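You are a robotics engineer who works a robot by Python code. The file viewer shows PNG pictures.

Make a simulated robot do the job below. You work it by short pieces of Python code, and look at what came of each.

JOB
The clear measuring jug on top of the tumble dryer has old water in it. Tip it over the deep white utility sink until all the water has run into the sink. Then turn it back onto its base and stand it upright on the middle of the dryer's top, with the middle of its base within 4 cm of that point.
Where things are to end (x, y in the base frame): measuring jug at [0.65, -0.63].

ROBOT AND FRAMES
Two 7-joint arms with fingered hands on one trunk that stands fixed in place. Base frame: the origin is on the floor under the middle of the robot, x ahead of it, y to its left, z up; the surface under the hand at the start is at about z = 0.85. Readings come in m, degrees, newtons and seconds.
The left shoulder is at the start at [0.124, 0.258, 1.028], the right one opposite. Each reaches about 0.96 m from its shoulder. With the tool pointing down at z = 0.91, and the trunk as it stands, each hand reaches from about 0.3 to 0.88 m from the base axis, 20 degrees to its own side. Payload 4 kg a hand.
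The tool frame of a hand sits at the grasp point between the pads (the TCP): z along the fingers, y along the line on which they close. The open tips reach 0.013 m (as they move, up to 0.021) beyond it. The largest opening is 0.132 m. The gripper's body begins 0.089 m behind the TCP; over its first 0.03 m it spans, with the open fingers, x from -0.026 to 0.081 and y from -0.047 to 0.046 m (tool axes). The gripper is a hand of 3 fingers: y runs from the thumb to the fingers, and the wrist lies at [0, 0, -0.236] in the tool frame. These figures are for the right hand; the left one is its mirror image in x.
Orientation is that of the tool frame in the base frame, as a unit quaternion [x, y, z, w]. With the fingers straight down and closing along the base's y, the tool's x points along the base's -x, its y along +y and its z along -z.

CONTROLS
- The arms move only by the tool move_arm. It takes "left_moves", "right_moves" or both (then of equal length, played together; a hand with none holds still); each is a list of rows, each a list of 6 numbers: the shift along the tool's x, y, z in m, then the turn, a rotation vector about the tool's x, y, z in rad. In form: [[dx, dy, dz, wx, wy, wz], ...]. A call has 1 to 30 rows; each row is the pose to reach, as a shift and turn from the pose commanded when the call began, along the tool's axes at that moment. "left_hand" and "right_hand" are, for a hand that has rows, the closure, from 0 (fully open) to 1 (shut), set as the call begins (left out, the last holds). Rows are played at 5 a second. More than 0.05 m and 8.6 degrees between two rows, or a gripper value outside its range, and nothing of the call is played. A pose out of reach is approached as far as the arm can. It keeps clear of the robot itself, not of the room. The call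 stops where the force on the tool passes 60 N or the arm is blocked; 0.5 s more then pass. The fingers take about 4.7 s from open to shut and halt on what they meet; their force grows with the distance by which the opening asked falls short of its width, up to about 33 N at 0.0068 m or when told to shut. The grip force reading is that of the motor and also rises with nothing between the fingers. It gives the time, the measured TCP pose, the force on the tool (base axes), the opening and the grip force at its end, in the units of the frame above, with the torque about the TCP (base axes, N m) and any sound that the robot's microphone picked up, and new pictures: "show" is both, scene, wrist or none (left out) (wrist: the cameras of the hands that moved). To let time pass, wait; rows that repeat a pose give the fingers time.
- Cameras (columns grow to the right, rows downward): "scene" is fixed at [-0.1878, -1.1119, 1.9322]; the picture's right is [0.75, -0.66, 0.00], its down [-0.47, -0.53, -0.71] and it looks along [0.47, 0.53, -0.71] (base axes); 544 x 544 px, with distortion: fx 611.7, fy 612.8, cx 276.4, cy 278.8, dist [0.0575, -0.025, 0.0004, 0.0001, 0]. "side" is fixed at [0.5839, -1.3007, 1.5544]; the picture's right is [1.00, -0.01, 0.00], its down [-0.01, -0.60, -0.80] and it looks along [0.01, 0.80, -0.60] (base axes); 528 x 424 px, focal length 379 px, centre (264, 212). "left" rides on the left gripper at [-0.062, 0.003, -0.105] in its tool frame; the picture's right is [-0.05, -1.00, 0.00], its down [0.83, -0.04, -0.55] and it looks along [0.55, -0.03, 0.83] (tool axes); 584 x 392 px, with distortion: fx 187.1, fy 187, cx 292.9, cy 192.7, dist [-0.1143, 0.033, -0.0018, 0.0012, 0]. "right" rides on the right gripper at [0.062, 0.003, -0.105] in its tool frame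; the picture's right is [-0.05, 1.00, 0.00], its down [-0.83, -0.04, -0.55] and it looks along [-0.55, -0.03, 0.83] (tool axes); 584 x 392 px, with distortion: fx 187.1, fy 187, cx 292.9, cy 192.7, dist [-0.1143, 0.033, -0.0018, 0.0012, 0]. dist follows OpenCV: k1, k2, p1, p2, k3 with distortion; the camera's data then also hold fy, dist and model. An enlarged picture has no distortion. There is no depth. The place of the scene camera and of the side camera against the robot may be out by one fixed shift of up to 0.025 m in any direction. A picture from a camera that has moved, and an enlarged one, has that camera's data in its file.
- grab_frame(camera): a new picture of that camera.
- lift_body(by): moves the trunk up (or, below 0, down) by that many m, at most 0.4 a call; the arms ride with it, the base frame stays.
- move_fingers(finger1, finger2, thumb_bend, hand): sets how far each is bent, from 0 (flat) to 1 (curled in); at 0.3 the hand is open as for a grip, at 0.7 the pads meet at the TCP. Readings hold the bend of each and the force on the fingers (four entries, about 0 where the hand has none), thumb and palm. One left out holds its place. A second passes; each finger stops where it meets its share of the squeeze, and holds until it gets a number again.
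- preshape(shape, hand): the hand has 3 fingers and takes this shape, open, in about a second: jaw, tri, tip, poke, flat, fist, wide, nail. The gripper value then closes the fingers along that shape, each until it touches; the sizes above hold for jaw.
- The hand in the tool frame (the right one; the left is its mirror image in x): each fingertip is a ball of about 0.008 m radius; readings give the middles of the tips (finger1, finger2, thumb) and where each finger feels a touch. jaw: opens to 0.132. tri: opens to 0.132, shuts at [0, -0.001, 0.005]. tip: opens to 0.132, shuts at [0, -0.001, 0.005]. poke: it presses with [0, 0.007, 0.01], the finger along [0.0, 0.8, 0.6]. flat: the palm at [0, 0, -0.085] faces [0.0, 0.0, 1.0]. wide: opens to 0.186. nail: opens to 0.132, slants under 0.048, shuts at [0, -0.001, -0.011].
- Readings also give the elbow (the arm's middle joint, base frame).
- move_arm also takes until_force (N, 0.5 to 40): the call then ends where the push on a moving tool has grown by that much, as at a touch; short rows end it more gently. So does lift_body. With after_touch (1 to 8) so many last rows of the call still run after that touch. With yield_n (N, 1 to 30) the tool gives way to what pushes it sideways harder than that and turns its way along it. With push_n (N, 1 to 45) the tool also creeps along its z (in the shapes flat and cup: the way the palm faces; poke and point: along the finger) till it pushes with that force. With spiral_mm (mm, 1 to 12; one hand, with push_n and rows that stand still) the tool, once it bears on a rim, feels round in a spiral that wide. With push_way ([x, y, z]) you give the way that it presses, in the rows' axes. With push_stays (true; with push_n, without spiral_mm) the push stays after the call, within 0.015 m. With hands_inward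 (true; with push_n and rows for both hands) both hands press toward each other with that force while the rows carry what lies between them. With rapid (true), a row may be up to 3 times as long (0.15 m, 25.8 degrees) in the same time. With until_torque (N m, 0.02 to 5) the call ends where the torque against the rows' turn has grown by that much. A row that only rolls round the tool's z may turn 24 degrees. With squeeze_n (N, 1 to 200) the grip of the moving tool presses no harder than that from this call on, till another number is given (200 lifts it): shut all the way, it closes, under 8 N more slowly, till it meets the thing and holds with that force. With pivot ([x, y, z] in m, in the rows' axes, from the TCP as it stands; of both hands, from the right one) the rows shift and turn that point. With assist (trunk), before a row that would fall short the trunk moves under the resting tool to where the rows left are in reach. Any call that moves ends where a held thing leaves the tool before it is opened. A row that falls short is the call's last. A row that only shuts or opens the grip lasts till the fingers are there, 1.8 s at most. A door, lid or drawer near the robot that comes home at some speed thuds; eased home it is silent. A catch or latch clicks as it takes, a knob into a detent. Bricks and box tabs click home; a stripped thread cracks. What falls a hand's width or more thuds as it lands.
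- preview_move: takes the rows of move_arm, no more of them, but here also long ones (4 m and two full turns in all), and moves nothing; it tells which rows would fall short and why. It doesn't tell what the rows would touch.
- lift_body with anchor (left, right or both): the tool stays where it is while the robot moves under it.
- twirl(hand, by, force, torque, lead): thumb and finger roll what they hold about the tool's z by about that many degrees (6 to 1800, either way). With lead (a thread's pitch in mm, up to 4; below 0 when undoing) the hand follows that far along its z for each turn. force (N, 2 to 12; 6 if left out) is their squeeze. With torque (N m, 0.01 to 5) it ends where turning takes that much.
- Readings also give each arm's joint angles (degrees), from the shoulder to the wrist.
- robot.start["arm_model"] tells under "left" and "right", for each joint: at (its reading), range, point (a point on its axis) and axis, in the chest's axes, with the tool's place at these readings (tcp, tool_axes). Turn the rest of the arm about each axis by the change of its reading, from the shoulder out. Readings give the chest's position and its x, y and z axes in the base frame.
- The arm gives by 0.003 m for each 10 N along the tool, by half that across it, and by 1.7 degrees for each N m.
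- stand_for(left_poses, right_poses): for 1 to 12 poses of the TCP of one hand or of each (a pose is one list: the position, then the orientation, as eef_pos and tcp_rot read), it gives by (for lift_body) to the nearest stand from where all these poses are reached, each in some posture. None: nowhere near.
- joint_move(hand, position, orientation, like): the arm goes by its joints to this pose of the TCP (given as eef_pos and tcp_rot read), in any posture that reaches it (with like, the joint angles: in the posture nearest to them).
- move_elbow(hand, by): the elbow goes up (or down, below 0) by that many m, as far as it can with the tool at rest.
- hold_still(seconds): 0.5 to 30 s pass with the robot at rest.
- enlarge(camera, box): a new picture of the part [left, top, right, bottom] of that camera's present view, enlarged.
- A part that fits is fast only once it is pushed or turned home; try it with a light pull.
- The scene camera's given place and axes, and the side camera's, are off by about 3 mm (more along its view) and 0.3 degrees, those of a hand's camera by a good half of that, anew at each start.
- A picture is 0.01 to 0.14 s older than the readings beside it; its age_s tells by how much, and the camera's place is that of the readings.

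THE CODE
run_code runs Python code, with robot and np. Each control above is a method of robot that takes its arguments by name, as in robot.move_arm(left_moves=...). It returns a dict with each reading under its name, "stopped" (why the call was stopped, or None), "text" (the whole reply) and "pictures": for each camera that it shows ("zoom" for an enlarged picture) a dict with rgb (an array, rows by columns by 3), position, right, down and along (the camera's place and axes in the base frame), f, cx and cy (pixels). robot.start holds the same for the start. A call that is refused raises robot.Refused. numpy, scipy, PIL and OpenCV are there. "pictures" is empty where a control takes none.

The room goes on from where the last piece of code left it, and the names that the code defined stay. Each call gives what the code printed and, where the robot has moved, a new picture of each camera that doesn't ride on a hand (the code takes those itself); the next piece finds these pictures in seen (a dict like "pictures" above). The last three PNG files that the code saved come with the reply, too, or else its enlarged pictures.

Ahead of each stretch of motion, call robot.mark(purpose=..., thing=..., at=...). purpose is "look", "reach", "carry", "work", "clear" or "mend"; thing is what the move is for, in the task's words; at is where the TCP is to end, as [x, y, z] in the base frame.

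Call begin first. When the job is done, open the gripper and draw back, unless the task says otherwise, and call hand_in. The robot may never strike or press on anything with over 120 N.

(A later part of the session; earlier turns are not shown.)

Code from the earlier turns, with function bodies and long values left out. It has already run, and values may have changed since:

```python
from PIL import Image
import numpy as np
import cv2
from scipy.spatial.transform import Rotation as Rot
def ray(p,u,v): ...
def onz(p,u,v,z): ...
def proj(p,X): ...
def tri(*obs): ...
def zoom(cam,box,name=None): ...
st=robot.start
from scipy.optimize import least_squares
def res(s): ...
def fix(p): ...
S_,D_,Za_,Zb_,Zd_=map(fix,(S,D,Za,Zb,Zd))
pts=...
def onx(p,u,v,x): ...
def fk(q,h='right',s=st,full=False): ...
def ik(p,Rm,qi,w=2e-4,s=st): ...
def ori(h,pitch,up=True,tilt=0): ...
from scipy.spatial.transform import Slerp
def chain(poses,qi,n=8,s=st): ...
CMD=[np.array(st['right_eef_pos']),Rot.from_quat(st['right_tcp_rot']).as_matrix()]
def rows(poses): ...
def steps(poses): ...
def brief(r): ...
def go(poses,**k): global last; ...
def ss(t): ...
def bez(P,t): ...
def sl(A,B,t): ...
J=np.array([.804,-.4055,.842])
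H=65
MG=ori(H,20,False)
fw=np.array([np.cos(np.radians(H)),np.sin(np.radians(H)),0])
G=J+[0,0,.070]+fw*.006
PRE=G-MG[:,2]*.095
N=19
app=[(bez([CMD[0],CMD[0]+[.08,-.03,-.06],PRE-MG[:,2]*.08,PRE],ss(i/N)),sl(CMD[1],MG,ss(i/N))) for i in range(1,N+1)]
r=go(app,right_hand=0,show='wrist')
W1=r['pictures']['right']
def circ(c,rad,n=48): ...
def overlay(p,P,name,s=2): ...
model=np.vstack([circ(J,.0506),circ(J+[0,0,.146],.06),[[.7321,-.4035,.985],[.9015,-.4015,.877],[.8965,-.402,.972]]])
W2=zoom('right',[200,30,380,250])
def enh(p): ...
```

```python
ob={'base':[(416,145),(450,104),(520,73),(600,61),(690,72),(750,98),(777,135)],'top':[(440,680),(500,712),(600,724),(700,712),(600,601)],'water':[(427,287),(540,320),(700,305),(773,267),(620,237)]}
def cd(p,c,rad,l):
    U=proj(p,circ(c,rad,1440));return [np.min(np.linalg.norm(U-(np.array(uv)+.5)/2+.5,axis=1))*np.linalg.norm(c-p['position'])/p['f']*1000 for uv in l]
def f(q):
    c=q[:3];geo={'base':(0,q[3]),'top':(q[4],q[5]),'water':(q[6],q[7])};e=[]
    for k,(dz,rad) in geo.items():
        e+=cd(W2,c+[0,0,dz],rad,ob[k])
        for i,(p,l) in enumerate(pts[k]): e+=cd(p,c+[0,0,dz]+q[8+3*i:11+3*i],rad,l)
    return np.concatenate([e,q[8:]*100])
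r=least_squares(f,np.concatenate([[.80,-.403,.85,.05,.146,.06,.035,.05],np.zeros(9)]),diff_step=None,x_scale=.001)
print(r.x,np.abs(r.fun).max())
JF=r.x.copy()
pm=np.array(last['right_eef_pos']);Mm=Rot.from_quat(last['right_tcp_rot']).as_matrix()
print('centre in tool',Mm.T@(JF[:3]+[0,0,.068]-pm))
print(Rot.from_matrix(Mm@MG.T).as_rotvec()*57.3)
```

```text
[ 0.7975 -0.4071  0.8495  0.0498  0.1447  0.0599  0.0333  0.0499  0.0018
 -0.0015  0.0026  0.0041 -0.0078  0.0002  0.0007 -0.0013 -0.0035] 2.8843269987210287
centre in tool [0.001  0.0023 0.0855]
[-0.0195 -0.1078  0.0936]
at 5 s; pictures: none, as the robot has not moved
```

```python
lf=np.array([-fw[1],fw[0],0])
p0=CMD[0].copy();G=p0+fw*.088+lf*.003+[0,0,-.030]
robot.mark(purpose='reach',thing='measuring jug',at=[float(x) for x in G])
N=7
r=go([(p0+(G-p0)*ss(i/N),MG) for i in range(1,N+1)],show='wrist')
Image.fromarray(r['pictures']['right']['rgb']).resize((1168,784),Image.LANCZOS).save('a.png')
if r['stopped'] is None and max(r['right_finger forces'])<1:
    r=go([(G,MG)],right_hand=1,squeeze_n=22,show='wrist')
    W3=r['pictures']['right']
    Image.fromarray(W3['rgb']).resize((1168,784),Image.LANCZOS).save('b.png')
Z2=zoom('side',[290,150,390,240],'c.png')
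```

```text
stopped None t 6.9
time: 6.9
right_eef_pos: [0.8006, -0.399, 0.9178]
right_tcp_rot: [-0.442, 0.69, 0.308, 0.484]
right_force: [-0.5, -0.9, -0.2]
right_wrist_torque: [0.01, -0.01, 0.03]
right_width: 0.1316
right_grip_force: 0.0
right_shape: jaw
right_bend: [0.3, 0.3, 0.3]
right_finger forces: [0.1, 0.9, 0.0, 0.0, 0.2, 0.1]
right_fingertips: [[0.0122, 0.0734, 0.0049], [-0.0111, 0.0754, 0.0049], [-0.0006, -0.0753, 0.0046]]
right_touch: [-, [-0.0137, 0.0563, -0.0353], -]
right_joint angles: [-51.6, 125.3, 39.3, 55.9, 16.9, 69.0, -17.3]
right_elbow: [0.3311, -0.5229, 1.0705]
right joints allow a turn about the tool's z of: [200.0, -160.0]
trunk travel left (down, up): [-0.088, 0.373]
chest position: [0.092, -0.0028, 1.0408]
chest axes: [[0.9358, 0.0006, -0.3525], [0.0001, 1.0, 0.002], [0.3525, -0.0019, 0.9358]]
stopped None t 9.0
time: 9.0
right_eef_pos: [0.8008, -0.3991, 0.9178]
right_tcp_rot: [-0.441, 0.689, 0.308, 0.486]
right_force: [0.7, -0.3, -0.6]
right_mean force: [-0.4, -0.01, 0.03]
right_wrist_torque: [0.03, -0.1, -0.02]
right_width: 0.1123
right_grip_force: 22.1
right_shape: jaw
right_bend: [0.41, 0.34, 0.36]
right_finger forces: [10.4, 15.0, 0.1, 0.1, 25.5, 0.1]
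right_fingertips: [[0.012, 0.0554, 0.0051], [-0.012, 0.0674, 0.0071], [0.0003, -0.0642, 0.005]]
right_touch: [[0.0115, 0.0507, 0.0034], [-0.0127, 0.0549, -0.0334], [0.0007, -0.0596, -0.0048]]
right_joint angles: [-51.6, 125.1, 39.3, 56.1, 16.9, 68.8, -17.4]
right_elbow: [0.3311, -0.5229, 1.0705]
right joints allow a turn about the tool's z of: [200.0, -160.0]
trunk travel left (down, up): [-0.088, 0.373]
chest position: [0.0923, -0.0028, 1.0407]
chest axes: [[0.9357, 0.0007, -0.3527], [0.0, 1.0, 0.002], [0.3527, -0.0019, 0.9357]]
at 9 s; pictures: scene, side, a.png, b.png, c.png
```

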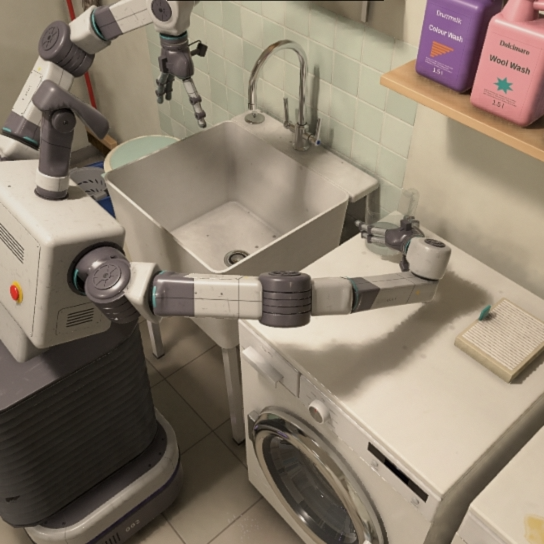

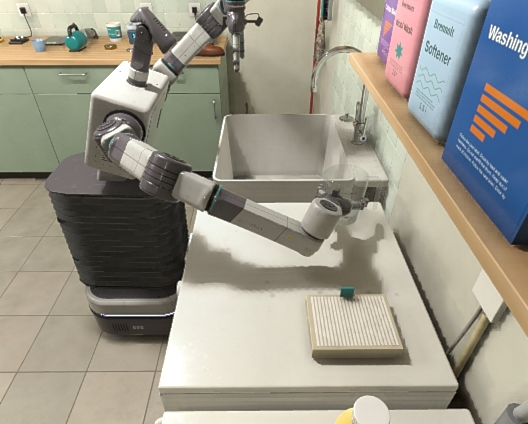

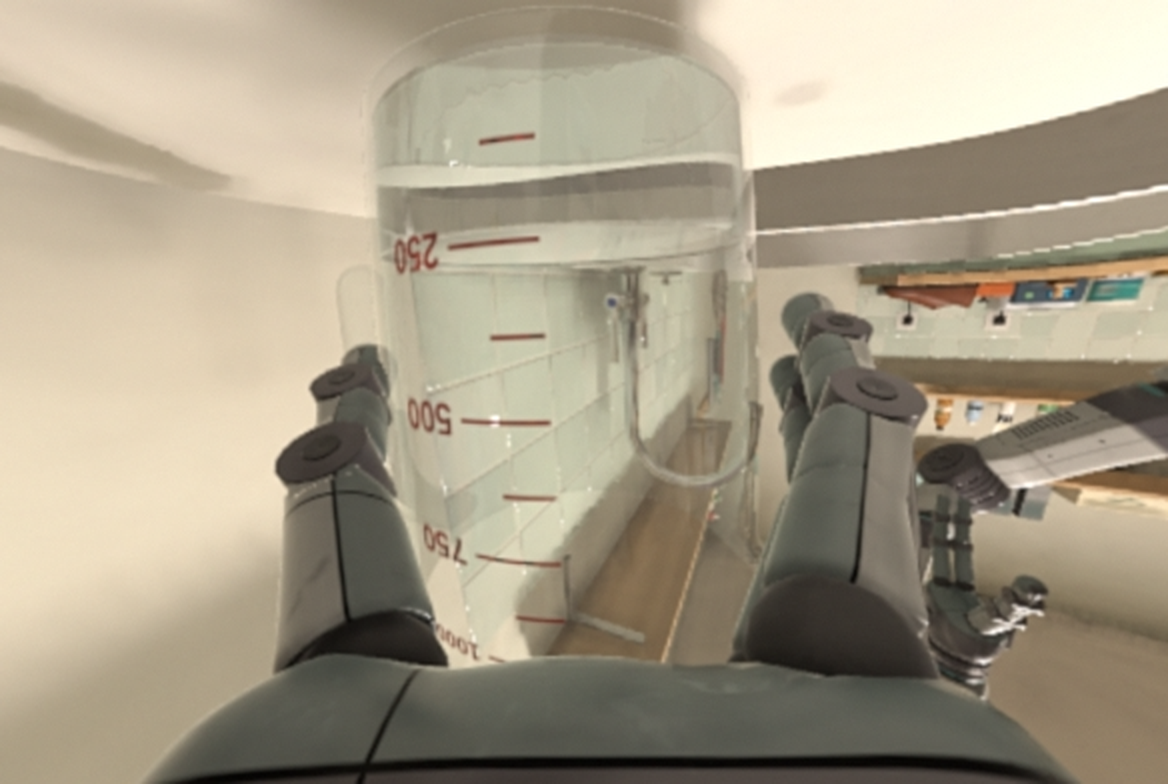

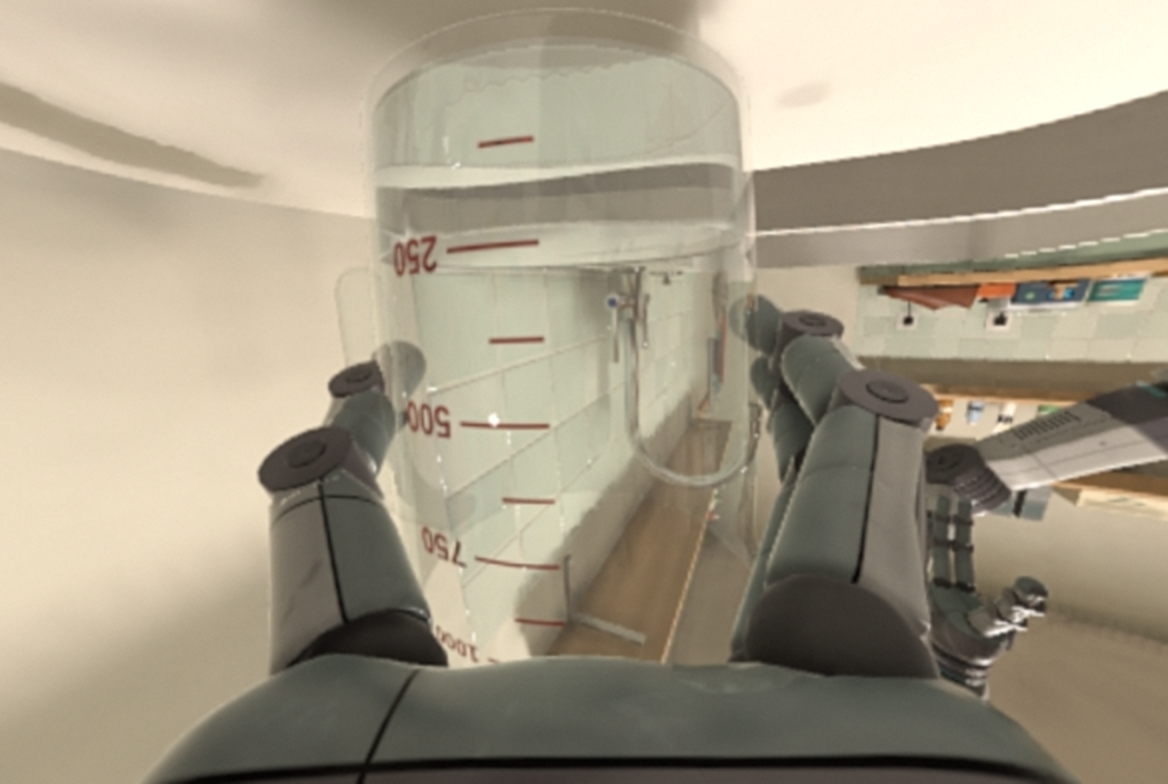

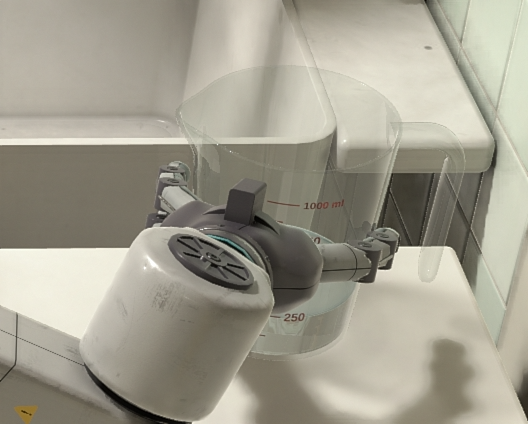

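```python
Gm=np.array(last['right_eef_pos']);MGm=Rot.from_quat(last['right_tcp_rot']).as_matrix()
W3z=zoom('right',[150,0,420,330])
L1=G+[-.015,.005,.065]
robot.mark(purpose='carry',thing='measuring jug',at=[float(x) for x in L1])
N=7
r=go([(bez([G,G+[0,0,.04],L1],ss(i/N)),MG) for i in range(1,N+1)],show='wrist')
Image.fromarray(r['pictures']['right']['rgb']).resize((1168,784),Image.LANCZOS).save('a.png')
S1=fix(robot.grab_frame(camera='scene')['pictures']['scene'])
print(tri((S1,219,276),(Zd_,63,317)),tri((S1,345,203),(Zd_,355,315)),tri((S1,229,121),(Zd_,307,181)),tri((S1,105,175),(Zd_,85,181)))
```

```text
stopped None t 10.9
time: 10.9
right_eef_pos: [0.785, -0.3951, 0.984]
right_tcp_rot: [-0.44, 0.691, 0.308, 0.484]
right_force: [0.9, 0.3, -4.0]
right_wrist_torque: [0.04, 0.02, -0.02]
right_width: 0.1098
right_grip_force: 22.6
right_shape: jaw
right_bend: [0.41, 0.35, 0.36]
right_finger forces: [12.3, 12.3, 0.1, 0.1, 25.4, 0.1]
right_fingertips: [[0.012, 0.0554, 0.0051], [-0.0115, 0.0657, 0.0069], [0.0003, -0.0642, 0.005]]
right_touch: [[0.0113, 0.0511, 0.0044], [-0.0122, 0.0559, -0.0356], [-0.0004, -0.0587, -0.0051]]
right_joint angles: [-41.5, 122.3, 37.5, 61.2, 11.9, 68.2, -10.4]
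right_elbow: [0.3084, -0.5343, 1.0984]
right joints allow a turn about the tool's z of: [200.0, -170.0]
trunk travel left (down, up): [-0.088, 0.373]
chest position: [0.0937, -0.0021, 1.0412]
chest axes: [[0.9356, 0.0008, -0.3532], [0.0, 1.0, 0.0022], [0.3532, -0.002, 0.9355]]
(array([ 0.4099, -0.2114,  0.8519]), [np.float64(0.002348512777996102), np.float64(0.0023485127779962873)]) (array([ 0.884 , -0.1933,  0.8348]), [np.float64(0.00911806827626451), np.float64(0.009118068276264431)]) (array([0.8909, 0.3577, 0.8435]), [np.float64(0.00020081919024664377), np.float64(0.0002008191902468714)]) (array([0.4092, 0.3364, 0.8573]), [np.float64(0.0033162809963383773), np.float64(0.0033162809963381535)])
at 11 s; pictures: scene, side, a.png
```

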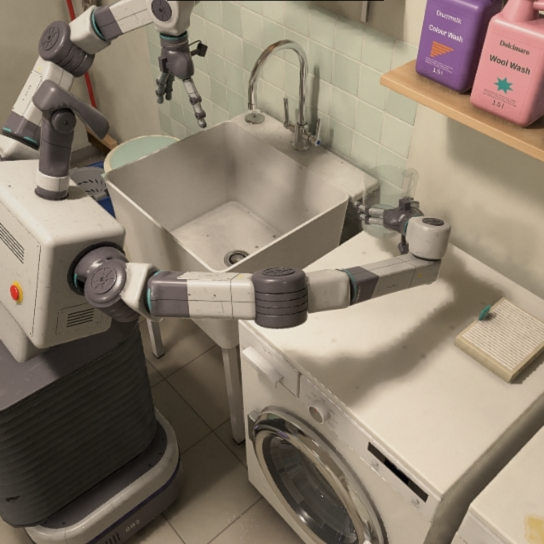

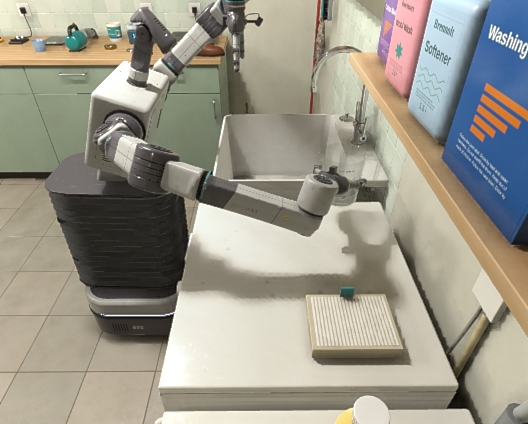

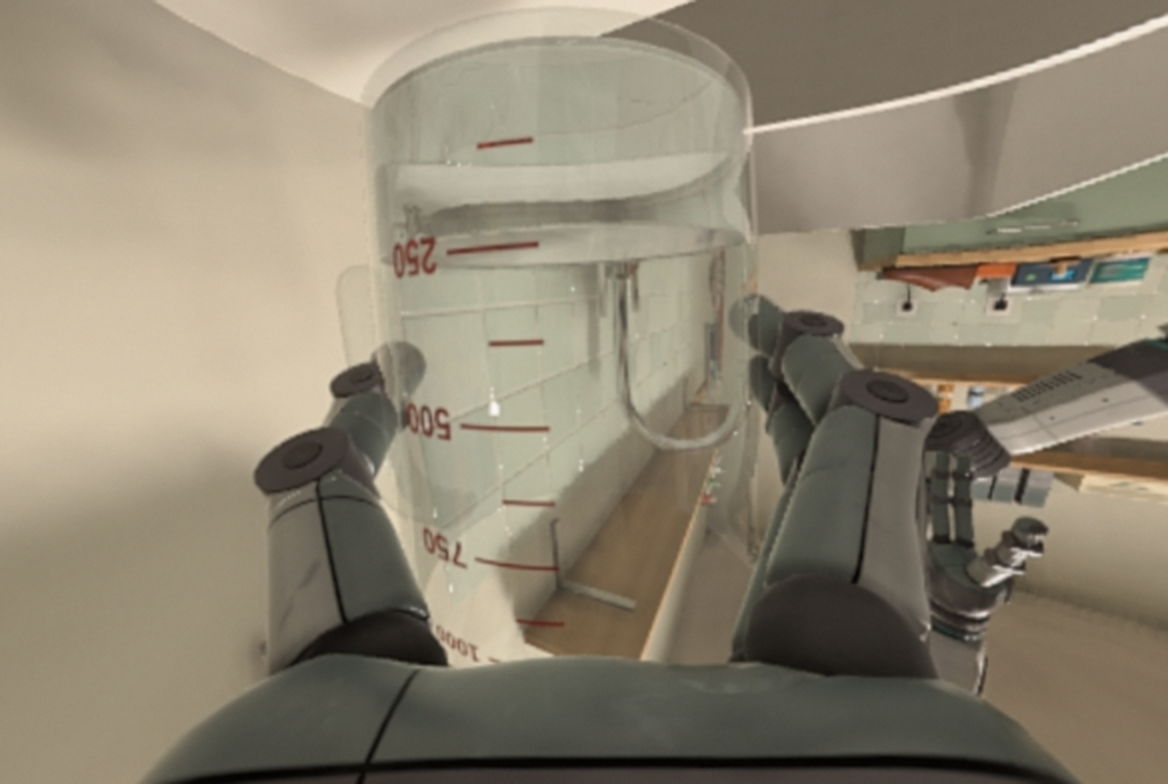

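```python
q=np.array(last['right_joint angles']);p,M,P=fk(q,s=last,full=True);print(p,P[5])
print('cap',tri((S1,432,223),(D_,326,179)))
print('forearm end',tri((S1,426,272),(D_,305,225)))
def pourM(h,tilt,off=12):
    a=np.radians(h+off);ax=np.array([np.cos(a),np.sin(a),0])
    return Rot.from_rotvec(-ax*np.radians(tilt)).as_matrix()@ori(h,20,False)
Jb=np.array([.7985,-.4055,.8495])
toT=lambda X:MGm.T@(np.array(X)-Gm)
SP=toT(Jb+[-.073,0,.144]);BC=toT(Jb);HB=toT(Jb+[.103,.002,.035]);HT=toT(Jb+[.103,.002,.135])
HP=36
def pourpose(t):
    M=pourM(HP,t)
    z=np.interp(t,[0,45,70,90,118],[.99,.995,1.01,1.035,1.07])
    return np.array([.672,-.04,z]),M
for t in (0,45,70,90,118):
    p,M=pourpose(t);print(t,'spout',p+M@SP,'base',p+M@BC,'handle',p+M@HB,p+M@HT,'wrist',p-M[:,2]*.236)
chain([pourpose(t) for t in (0,45,70,90,118)],q,s=last)
```

```text
[ 0.781  -0.3931  0.9889] [ 0.6867 -0.5942  1.0695]
cap (array([ 0.7141, -0.5848,  1.0875]), [np.float64(0.0019194365613749266), np.float64(0.001919436561374783)])
forearm end (array([ 0.6714, -0.6237,  0.991 ]), [np.float64(0.0031038718677750894), np.float64(0.003103871867774946)])
0 spout [ 0.6035 -0.0091  1.0661] base [ 0.6665 -0.0444  0.9217] handle [ 0.7577 -0.0927  0.9561] [ 0.7583 -0.0928  1.0561] wrist [ 0.4926 -0.1704  1.0707]
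45 spout [0.5791 0.0129 0.9982] base [ 0.7026 -0.0769  0.9459] handle [ 0.7539 -0.0894  1.041 ] [ 0.7019 -0.0421  1.1121] wrist [ 0.4602 -0.1412  1.0195]
70 spout [0.5854 0.0073 0.9688] base [ 0.7147 -0.0878  0.9856] handle [ 0.7329 -0.0705  1.0914] [ 0.6634 -0.0075  1.1261] wrist [ 0.4588 -0.1399  0.9943]
90 spout [ 0.6001 -0.006   0.9634] base [ 0.7181 -0.0909  1.0338] handle [ 0.7093 -0.0492  1.134 ] [0.6352 0.018  1.1345] wrist [ 0.4669 -0.1472  0.9889]
118 spout [ 0.6317 -0.0345  0.9711] base [ 0.7125 -0.0859  1.101 ] handle [ 0.6718 -0.0154  1.1733] [0.6062 0.044  1.1268] wrist [ 0.49   -0.168   0.9914]
[-26. 133.  41. 128.   5. -28.  22.] 0.0001 elbow [ 0.3225 -0.4921  1.1804] wrist [ 0.4923 -0.1705  1.0709]
[-24. 144.  32. 130. -14. -52.   5.] 0.0 elbow [ 0.344  -0.4445  1.2132] wrist [ 0.4598 -0.1413  1.0195]
[-28. 145.  32. 128. -23. -61. -14.] 0.0 elbow [ 0.3583 -0.4397  1.2001] wrist [ 0.4584 -0.14    0.9943]
[-28. 145.  31. 125. -32. -64. -27.] 0.0 elbow [ 0.3586 -0.44    1.1995] wrist [ 0.4665 -0.1473  0.9888]
[-25. 145.  29. 120. -45. -64. -42.] 0.0 elbow [ 0.3508 -0.4409  1.2086] wrist [ 0.4896 -0.1681  0.9912]
at 11 s; pictures: none, as the robot has not moved
```

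```python
from scipy.interpolate import PchipInterpolator as PC
zf=PC([0,45,70,90,118],[.992,1.0,1.018,1.042,1.075])
def pourpose(t): return np.array([.685,-.045,float(zf(t))]),pourM(HP,t)
N=17;p0=CMD[0].copy();p1=pourpose(20)[0]
car=[(bez([p0,p0+[-.06,.13,.02],p1],ss(i/N)),pourM(H+(HP-H)*ss(i/N),20*ss((i/N-.55)/.45))) for i in range(1,N+1)]
tf=PC([0,1,8,24,30],[20,24,63,95,118])
pour=[pourpose(float(tf(i))) for i in range(1,31)]
print(steps(car),np.diff(tf(np.arange(31))))
pv=robot.preview_move(right_moves=rows(car[1::2]+pour[::2]+pour[-1:]))['text'];print(pv)
if pv.startswith('every row'):
    robot.mark(purpose='carry',thing='measuring jug',at=[float(x) for x in p1])
    r=go(car,show='wrist')
    Image.fromarray(r['pictures']['right']['rgb']).save('a.png')
```

```text
(np.float64(0.03296916302607893), np.float64(4.268731733543844)) [4.     5.0627 5.9534 6.4114 6.4367 6.0295 5.1895 3.9169 2.9542 2.6196
 2.3294 2.0836 1.8823 1.7255 1.613  1.5451 1.5216 1.5425 1.6078 1.7177
 1.8719 2.0706 2.3138 2.6014 3.0185 3.4719 3.8296 4.0919 4.2585 4.3296]
every row is in reach
right fingertips at the last pose, as now bent (base frame): [[0.718, -0.06, 1.036], [0.715, -0.04, 1.018], [0.656, -0.031, 1.135]]
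stopped None t 15.3
time: 15.3
right_eef_pos: [0.684, -0.044, 0.9977]
right_tcp_rot: [-0.335, 0.718, 0.051, 0.608]
right_force: [0.4, 0.6, -4.0]
right_wrist_torque: [0.07, 0.01, 0.0]
right_width: 0.11
right_grip_force: 21.9
right_shape: jaw
right_bend: [0.41, 0.34, 0.37]
right_finger forces: [13.8, 9.6, 0.1, 0.0, 23.4, 0.0]
right_fingertips: [[0.0117, 0.0556, 0.0049], [-0.0121, 0.0671, 0.0064], [0.0, -0.0627, 0.0054]]
right_touch: [[0.012, 0.0508, 0.0029], [-0.0134, 0.0554, -0.035], [0.0002, -0.0581, -0.0052]]
right_joint angles: [-23.0, 137.8, 36.2, 128.3, -3.6, -36.4, 15.7]
right_elbow: [0.3254, -0.4713, 1.2044]
right joints allow a turn about the tool's z of: [200.0, -200.0]
trunk travel left (down, up): [-0.088, 0.373]
chest position: [0.093, -0.001, 1.0405]
chest axes: [[0.9361, 0.0003, -0.3518], [0.0, 1.0, 0.0008], [0.3518, -0.0008, 0.9361]]
at 15 s; pictures: scene, side, a.png
```

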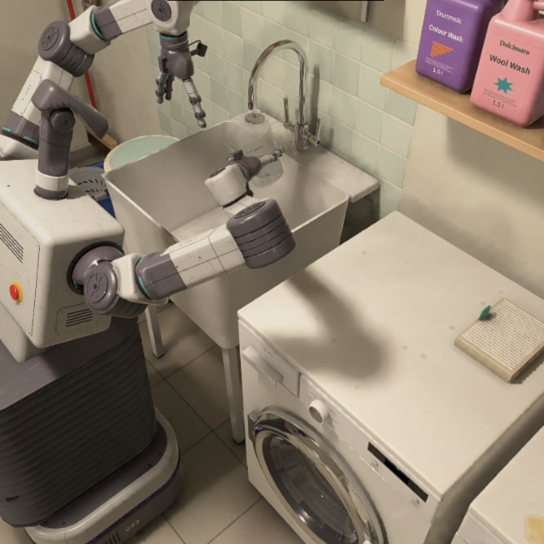

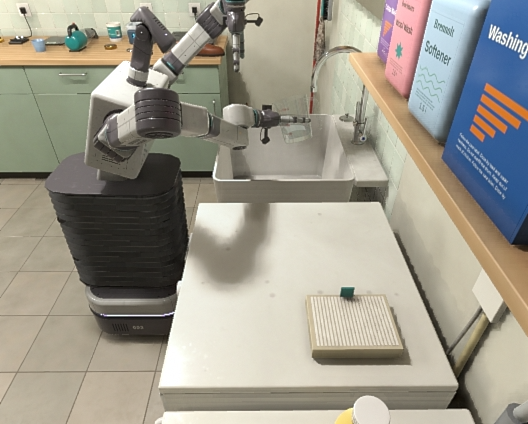

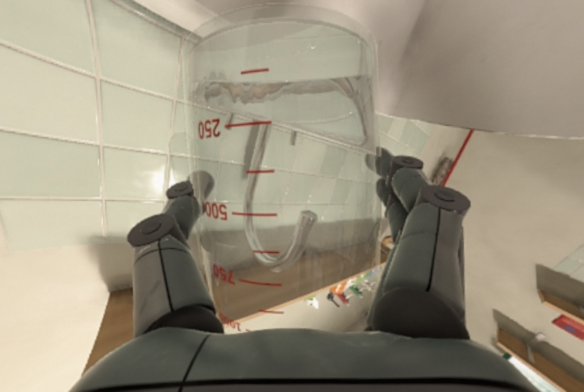

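```python
robot.mark(purpose='work',thing='measuring jug',at=[float(x) for x in pour[-1][0]])
r=go(pour,show='wrist')
Image.fromarray(r['pictures']['right']['rgb']).save('a.png')
r=robot.hold_still(seconds=1.5);print(r['right_force'],r.get('right_mean force'),[l for l in r['text'].split('\n') if 'ound' in l or 'hear' in l])
Z3=zoom('side',[245,70,345,160],'b.png')
Z4=zoom('scene',[190,110,330,280],'c.png')
```

```text
stopped None t 22.3
time: 22.3
right_eef_pos: [0.6833, -0.0431, 1.0782]
right_tcp_rot: [-0.557, 0.156, -0.518, 0.63]
right_force: [0.9, 0.0, -1.6]
right_wrist_torque: [0.03, -0.02, 0.01]
right_width: 0.1097
right_grip_force: 22.0
right_shape: jaw
right_bend: [0.41, 0.34, 0.37]
right_finger forces: [14.2, 8.0, 0.1, 0.0, 22.0, 0.0]
right_fingertips: [[0.0117, 0.0556, 0.0049], [-0.0121, 0.0671, 0.0064], [0.0, -0.0627, 0.0054]]
right_touch: [[0.0124, 0.0517, 0.0029], [-0.013, 0.0571, -0.0346], [-0.0005, -0.0568, -0.0056]]
right_joint angles: [-34.7, 135.6, 41.5, 118.8, -47.9, -55.4, -50.7]
right_elbow: [0.3493, -0.4795, 1.1567]
right joints allow a turn about the tool's z of: [240.0, -130.0]
trunk travel left (down, up): [-0.088, 0.373]
chest position: [0.0931, -0.0006, 1.0416]
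chest axes: [[0.9357, 0.0003, -0.3529], [0.0, 1.0, 0.0009], [0.3529, -0.0008, 0.9357]]
[-0.2, -1.1, -2.3] [-0.03, 0.2, -1.48] []
at 24 s; pictures: scene, side, a.png, b.png, c.png
```

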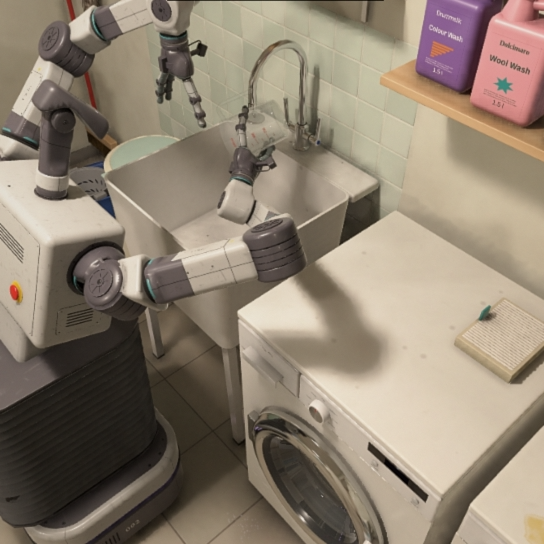

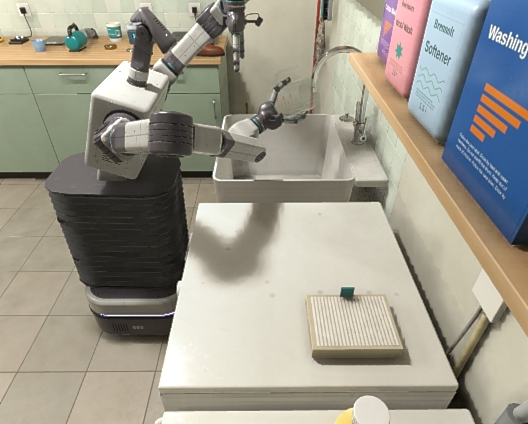

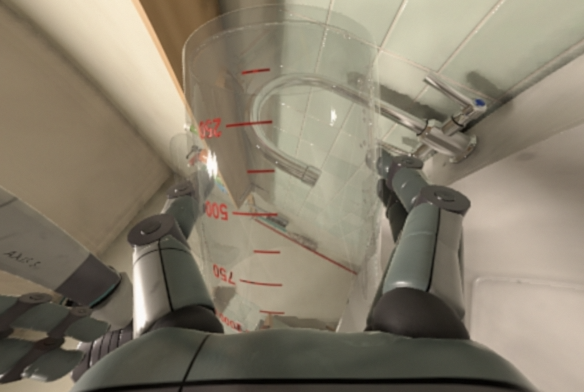

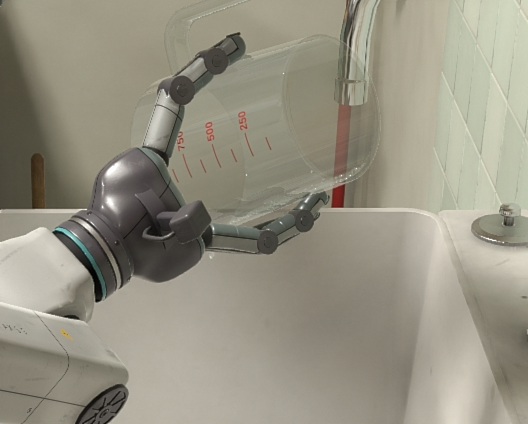

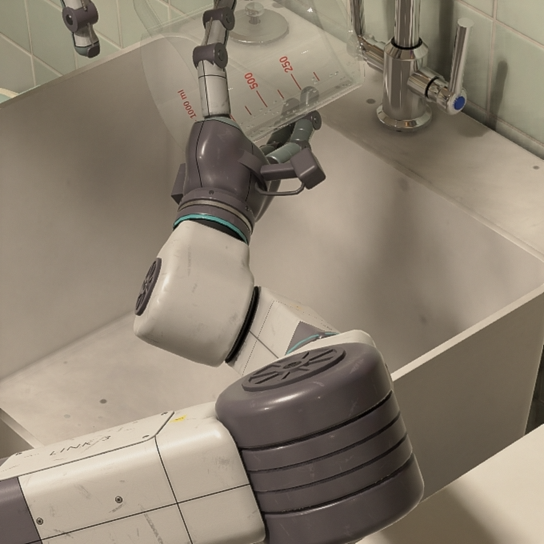

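```python
Z5=zoom('side',[265,100,325,160],'a.png')
L1p=robot.grab_frame(camera='left');print(L1p.get('time'));Image.fromarray(L1p['pictures']['left']['rgb']).resize((1168,784),Image.LANCZOS).save('b.png')
W4=robot.grab_frame(camera='right')['pictures']['right'];Image.fromarray(W4['rgb']).resize((1168,784),Image.LANCZOS).save('c.png')
```

```text
None
at 24 s; pictures: a.png, b.png, c.png
```

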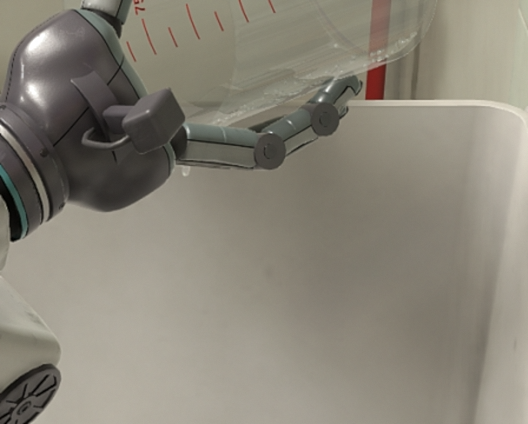

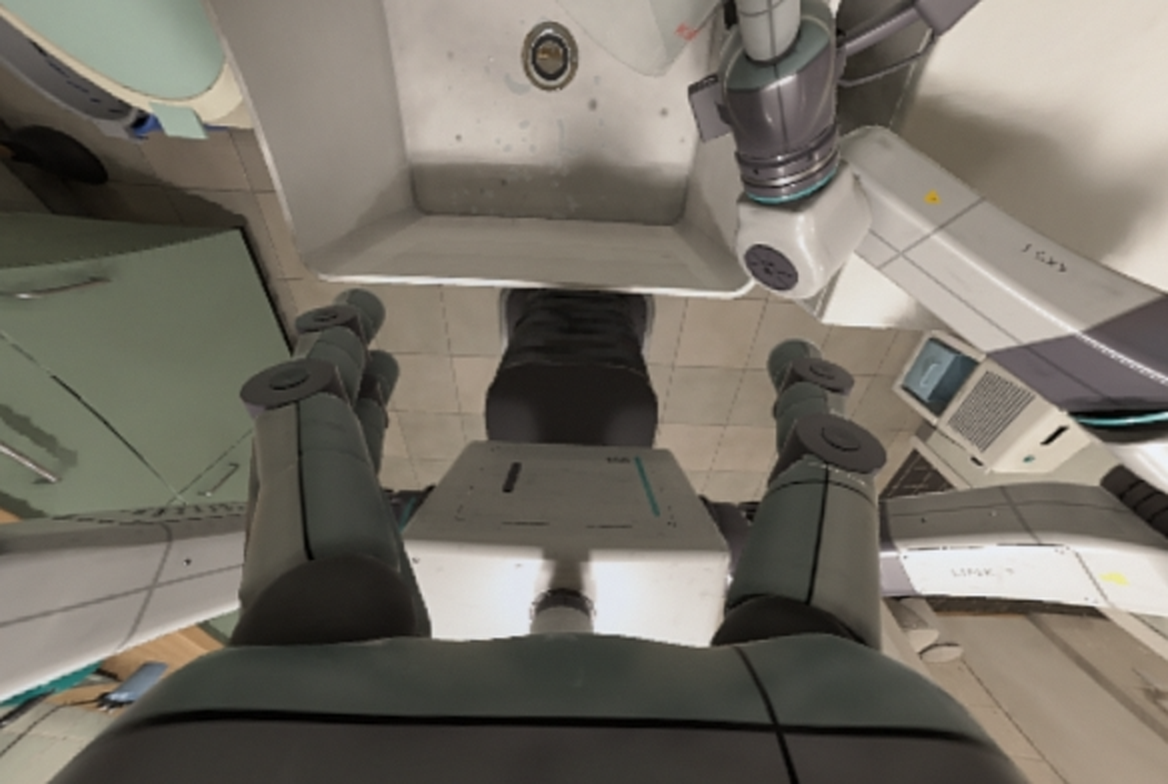

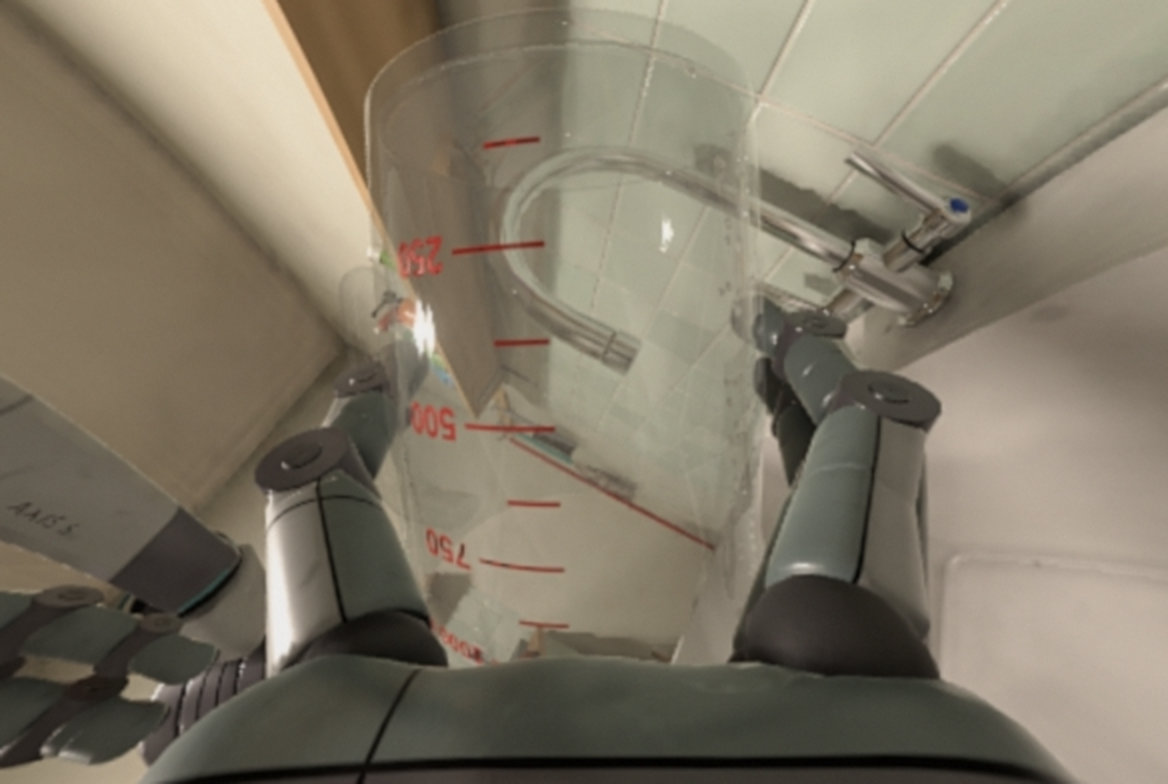

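```python
r=robot.hold_still(seconds=1.5);print(r.get('right_mean force'))
zoom('side',[265,100,325,160],'b.png')
HF=40;MF=ori(HF,20,False)
F=np.array([.65,-.63,.8495])-MF@BC+(G-Gm)
print(F)
A=F+[0,0,.014]
ret=[];p0=CMD[0].copy()
for i in range(1,31):
    t=118*(1-ss(i/21.5));u=ss((i-11.5)/18.5)
    p=p0+(A-p0)*u;p[2]=float(zf(t))+(A[2]-.992)*ss((i-21)/9)
    ret.append((p,pourM(HP+(HF-HP)*u,t)))
print(steps(ret));pv=robot.preview_move(right_moves=rows(ret))['text'];print(pv)
if pv.startswith('every row'):
    robot.mark(purpose='carry',thing='measuring jug',at=[float(x) for x in F])
    r=go(ret,show='wrist')
    Image.fromarray(r['pictures']['right']['rgb']).resize((1168,784),Image.LANCZOS).save('a.png')
```

```text
[0.11, -0.07, -1.49]
[ 0.6577 -0.6261  0.9145]
(np.float64(0.04708462275352746), np.float64(8.22216911718466))
every row is in reach
right fingertips at the last pose, as now bent (base frame): [[0.62, -0.582, 0.919], [0.62, -0.567, 0.941], [0.7, -0.671, 0.931]]
stopped None t 32.3
time: 32.3
right_eef_pos: [0.6563, -0.6251, 0.9327]
right_tcp_rot: [-0.28, 0.771, 0.195, 0.538]
right_force: [-0.2, 0.0, -1.4]
right_wrist_torque: [-0.01, 0.03, -0.02]
right_width: 0.1098
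right_grip_force: 22.0
right_shape: jaw
right_bend: [0.41, 0.34, 0.37]
right_finger forces: [14.1, 7.0, 0.0, 0.0, 22.3, 0.0]
right_fingertips: [[0.0117, 0.0556, 0.0049], [-0.012, 0.0683, 0.0063], [0.0, -0.0627, 0.0054]]
right_touch: [[0.0118, 0.052, 0.003], [-0.0138, 0.0575, -0.0344], [-0.0008, -0.0583, -0.0047]]
right_joint angles: [2.2, 81.0, 35.0, 79.2, 137.5, -65.0, -152.8]
right_elbow: [0.139, -0.5953, 0.9843]
right joints allow a turn about the tool's z of: [330.0, -20.0]
trunk travel left (down, up): [-0.088, 0.373]
chest position: [0.092, -0.0031, 1.0408]
chest axes: [[0.9358, 0.0009, -0.3524], [0.0, 1.0, 0.0026], [0.3525, -0.0024, 0.9358]]
at 32 s; pictures: scene, side, b.png, a.png
```

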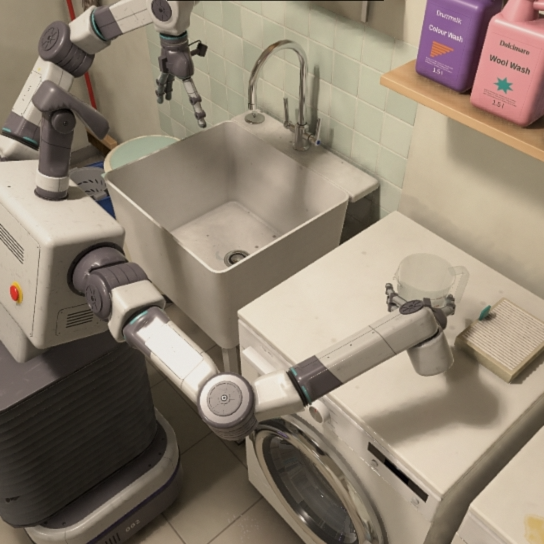

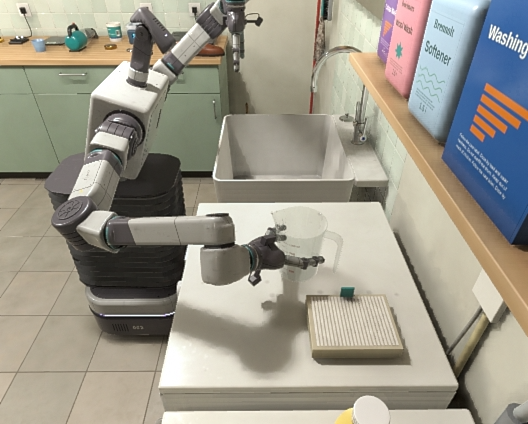

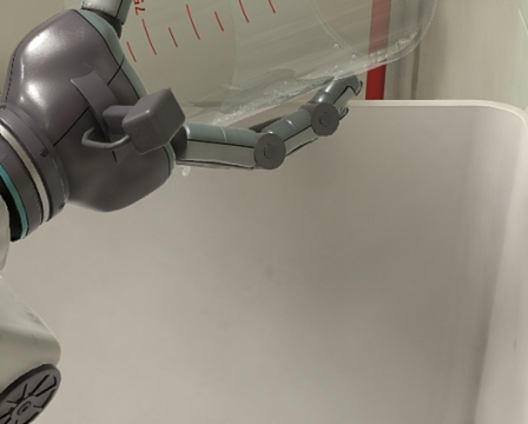

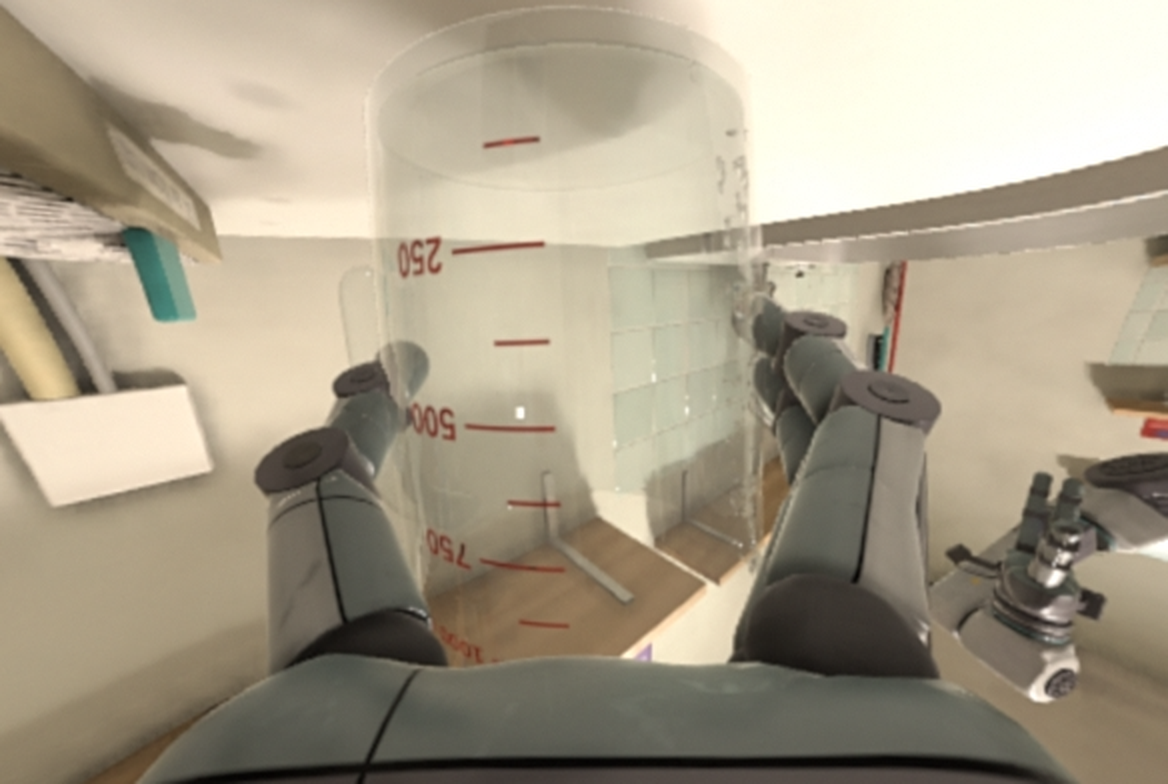

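```python
robot.mark(purpose='carry',thing='measuring jug',at=[float(x) for x in F])
p0=CMD[0].copy()
r=go([(p0-[0,0,d],MF) for d in (.004,.008,.011,.013,.015,.017,.019,.021)],until_force=3,show='wrist')
Image.fromarray(r['pictures']['right']['rgb']).resize((1168,784),Image.LANCZOS).save('a.png')
print(np.array(r['right_eef_pos'])+Rot.from_quat(r['right_tcp_rot']).apply(BC))
```

```text
stopped stopped in row 7 (right hand): the force on the tool changed by as much as was asked; the commanded pose now lies on the row's line, as far along as the tool got t 34.3
time: 34.3
right_eef_pos: [0.6571, -0.6259, 0.918]
right_tcp_rot: [-0.28, 0.77, 0.195, 0.54]
right_force: [0.0, 0.2, 0.6]
right_wrist_torque: [0.03, -0.07, 0.03]
right_width: 0.1097
right_grip_force: 21.8
right_shape: jaw
right_bend: [0.41, 0.34, 0.37]
right_finger forces: [14.2, 7.5, 0.0, 0.0, 22.2, 0.0]
right_fingertips: [[0.0117, 0.0556, 0.0049], [-0.012, 0.0683, 0.0063], [0.0, -0.0627, 0.0054]]
right_touch: [[0.0116, 0.052, 0.0035], [-0.0129, 0.0572, -0.0354], [-0.0002, -0.0571, -0.0042]]
right_joint angles: [11.1, 76.7, 29.2, 79.5, 132.0, -66.8, -151.7]
right_elbow: [0.1432, -0.5929, 0.9595]
right joints allow a turn about the tool's z of: [330.0, -20.0]
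trunk travel left (down, up): [-0.088, 0.373]
chest position: [0.0916, -0.0028, 1.0411]
chest axes: [[0.9361, 0.0008, -0.3517], [0.0, 1.0, 0.0023], [0.3517, -0.0021, 0.9361]]
stopped in row 7 (right hand): the force on the tool changed by as much as was asked; the commanded pose now lies on the row's line, as far along as the tool got
[ 0.652  -0.6308  0.8497]
at 34 s; pictures: scene, side, a.png
```

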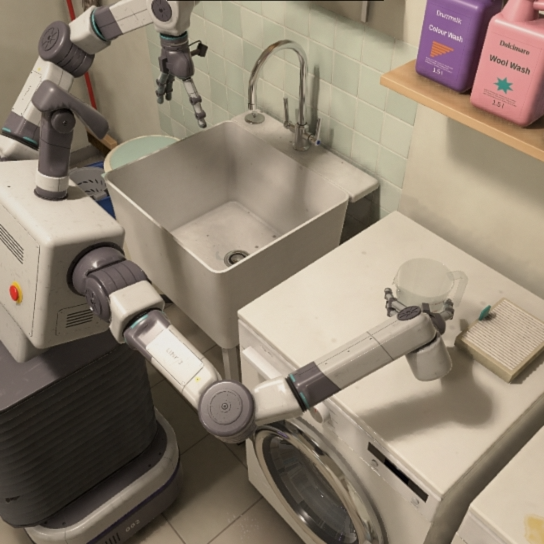

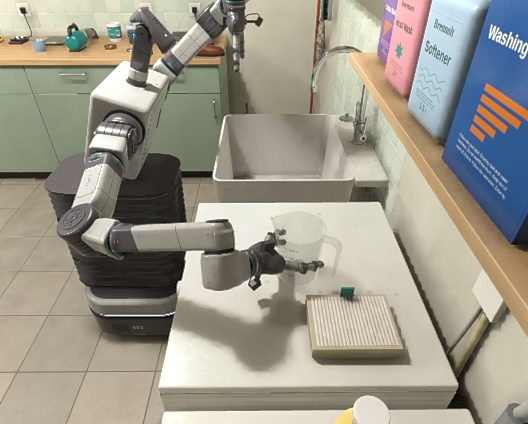

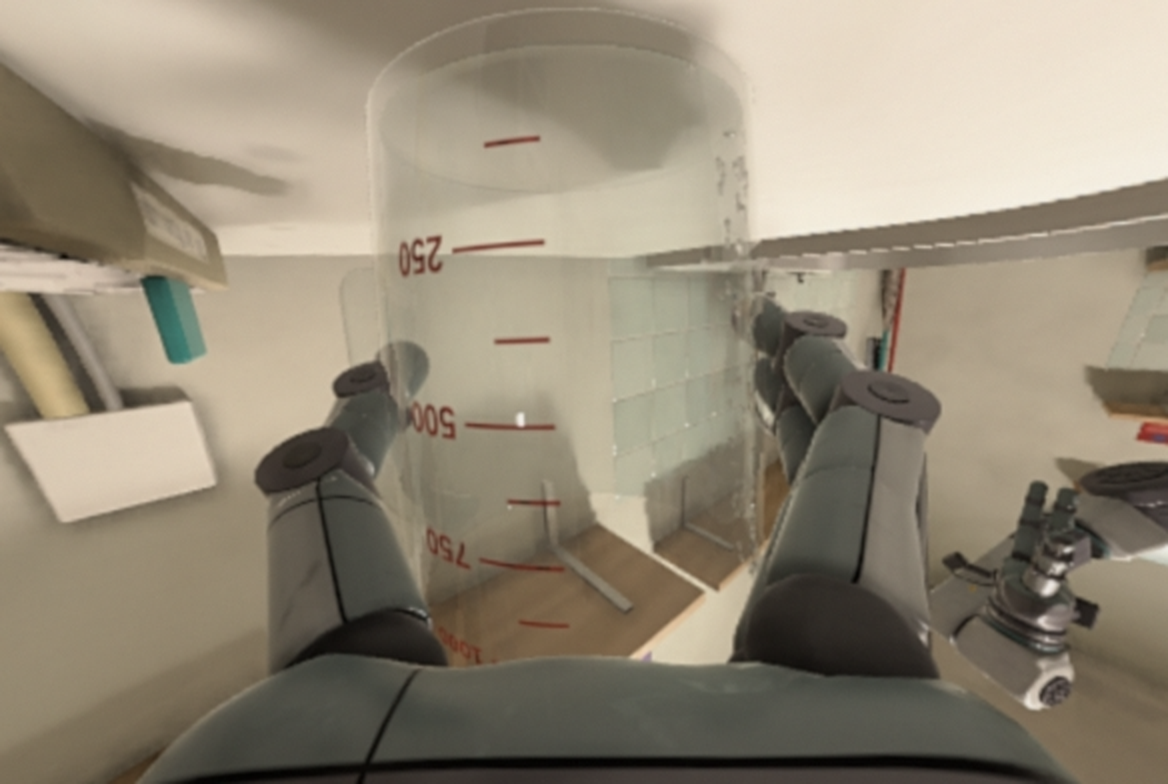

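```python
p0,M0=CMD[0].copy(),CMD[1].copy()
f2=np.array([np.cos(np.radians(HF)),np.sin(np.radians(HF)),0]);l2=np.array([-f2[1],f2[0],0])
E=p0-f2*.15+l2*.003+[0,0,.08]
N=10
back=[(bez([p0,p0-f2*.06+l2*.006,p0-f2*.12+l2*.003+[0,0,.005],E],ss(i/N)),M0) for i in range(1,N+1)]
pv=robot.preview_move(right_moves=rows(back))['text'];print(pv)
robot.mark(purpose='clear',thing='measuring jug',at=[float(x) for x in E])
r=go([(p0,M0)],right_hand=0)
if pv.startswith('every row') and r['right_width']>.128:
    r=go(back,show='wrist')
    W5=r['pictures']['right']
    Jt=np.array([.65,-.63,.8495]);m2=np.vstack([circ(Jt,.05),circ(Jt+[0,0,.145],.06)])
    overlay(W5,m2,'a.png')
    overlay(fix(zoom('side',[250,195,360,300])),m2,'b.png')
    overlay(fix(zoom('scene',[365,235,485,355])),m2,'c.png')
```

```text
every row is in reach
right fingertips at the last pose, as now bent (base frame): [[0.504, -0.676, 0.985], [0.503, -0.661, 1.007], [0.583, -0.765, 0.996]]
stopped None t 35.7
time: 35.7
right_eef_pos: [0.6567, -0.6261, 0.9177]
right_tcp_rot: [-0.28, 0.771, 0.195, 0.538]
right_force: [-0.2, 0.1, 0.3]
right_mean force: [-0.16, 0.13, 1.05]
right_wrist_torque: [-0.01, -0.02, 0.01]
right_width: 0.132
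right_grip_force: 0.1
right_shape: jaw
right_bend: [0.3, 0.3, 0.29]
right_finger forces: [0.0, 0.2, 0.0, 0.0, 0.1, 0.0]
right_fingertips: [[0.012, 0.0735, 0.0049], [-0.0127, 0.0735, 0.0053], [-0.0003, -0.0772, 0.0037]]
right_joint angles: [11.0, 76.7, 29.2, 79.6, 132.0, -66.8, -151.6]
right_elbow: [0.1432, -0.5929, 0.9595]
right joints allow a turn about the tool's z of: [330.0, -20.0]
trunk travel left (down, up): [-0.088, 0.373]
chest position: [0.0917, -0.0029, 1.0411]
chest axes: [[0.9361, 0.0009, -0.3518], [0.0, 1.0, 0.0024], [0.3518, -0.0023, 0.9361]]
stopped None t 38.8
time: 38.8
right_eef_pos: [0.5389, -0.7216, 0.9969]
right_tcp_rot: [-0.279, 0.77, 0.195, 0.539]
right_force: [0.7, -0.7, 0.1]
right_wrist_torque: [-0.02, -0.01, 0.0]
right_width: 0.132
right_grip_force: 0.0
right_shape: jaw
right_bend: [0.3, 0.3, 0.29]
right_finger forces: [0.1, 0.0, 0.0, 0.0, 0.1, 0.1]
right_fingertips: [[0.012, 0.0735, 0.0049], [-0.0127, 0.0735, 0.0053], [0.0011, -0.0758, 0.0042]]
right_joint angles: [5.8, 73.2, 58.1, 70.7, 123.3, -92.3, -147.3]
right_elbow: [0.1256, -0.5907, 0.953]
right joints allow a turn about the tool's z of: [320.0, -20.0]
trunk travel left (down, up): [-0.088, 0.373]
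chest position: [0.0901, -0.0036, 1.0412]
chest axes: [[0.9364, 0.0009, -0.3509], [0.0, 1.0, 0.0026], [0.3509, -0.0025, 0.9364]]
at 39 s; pictures: scene, side, a.png, b.png, c.png
```

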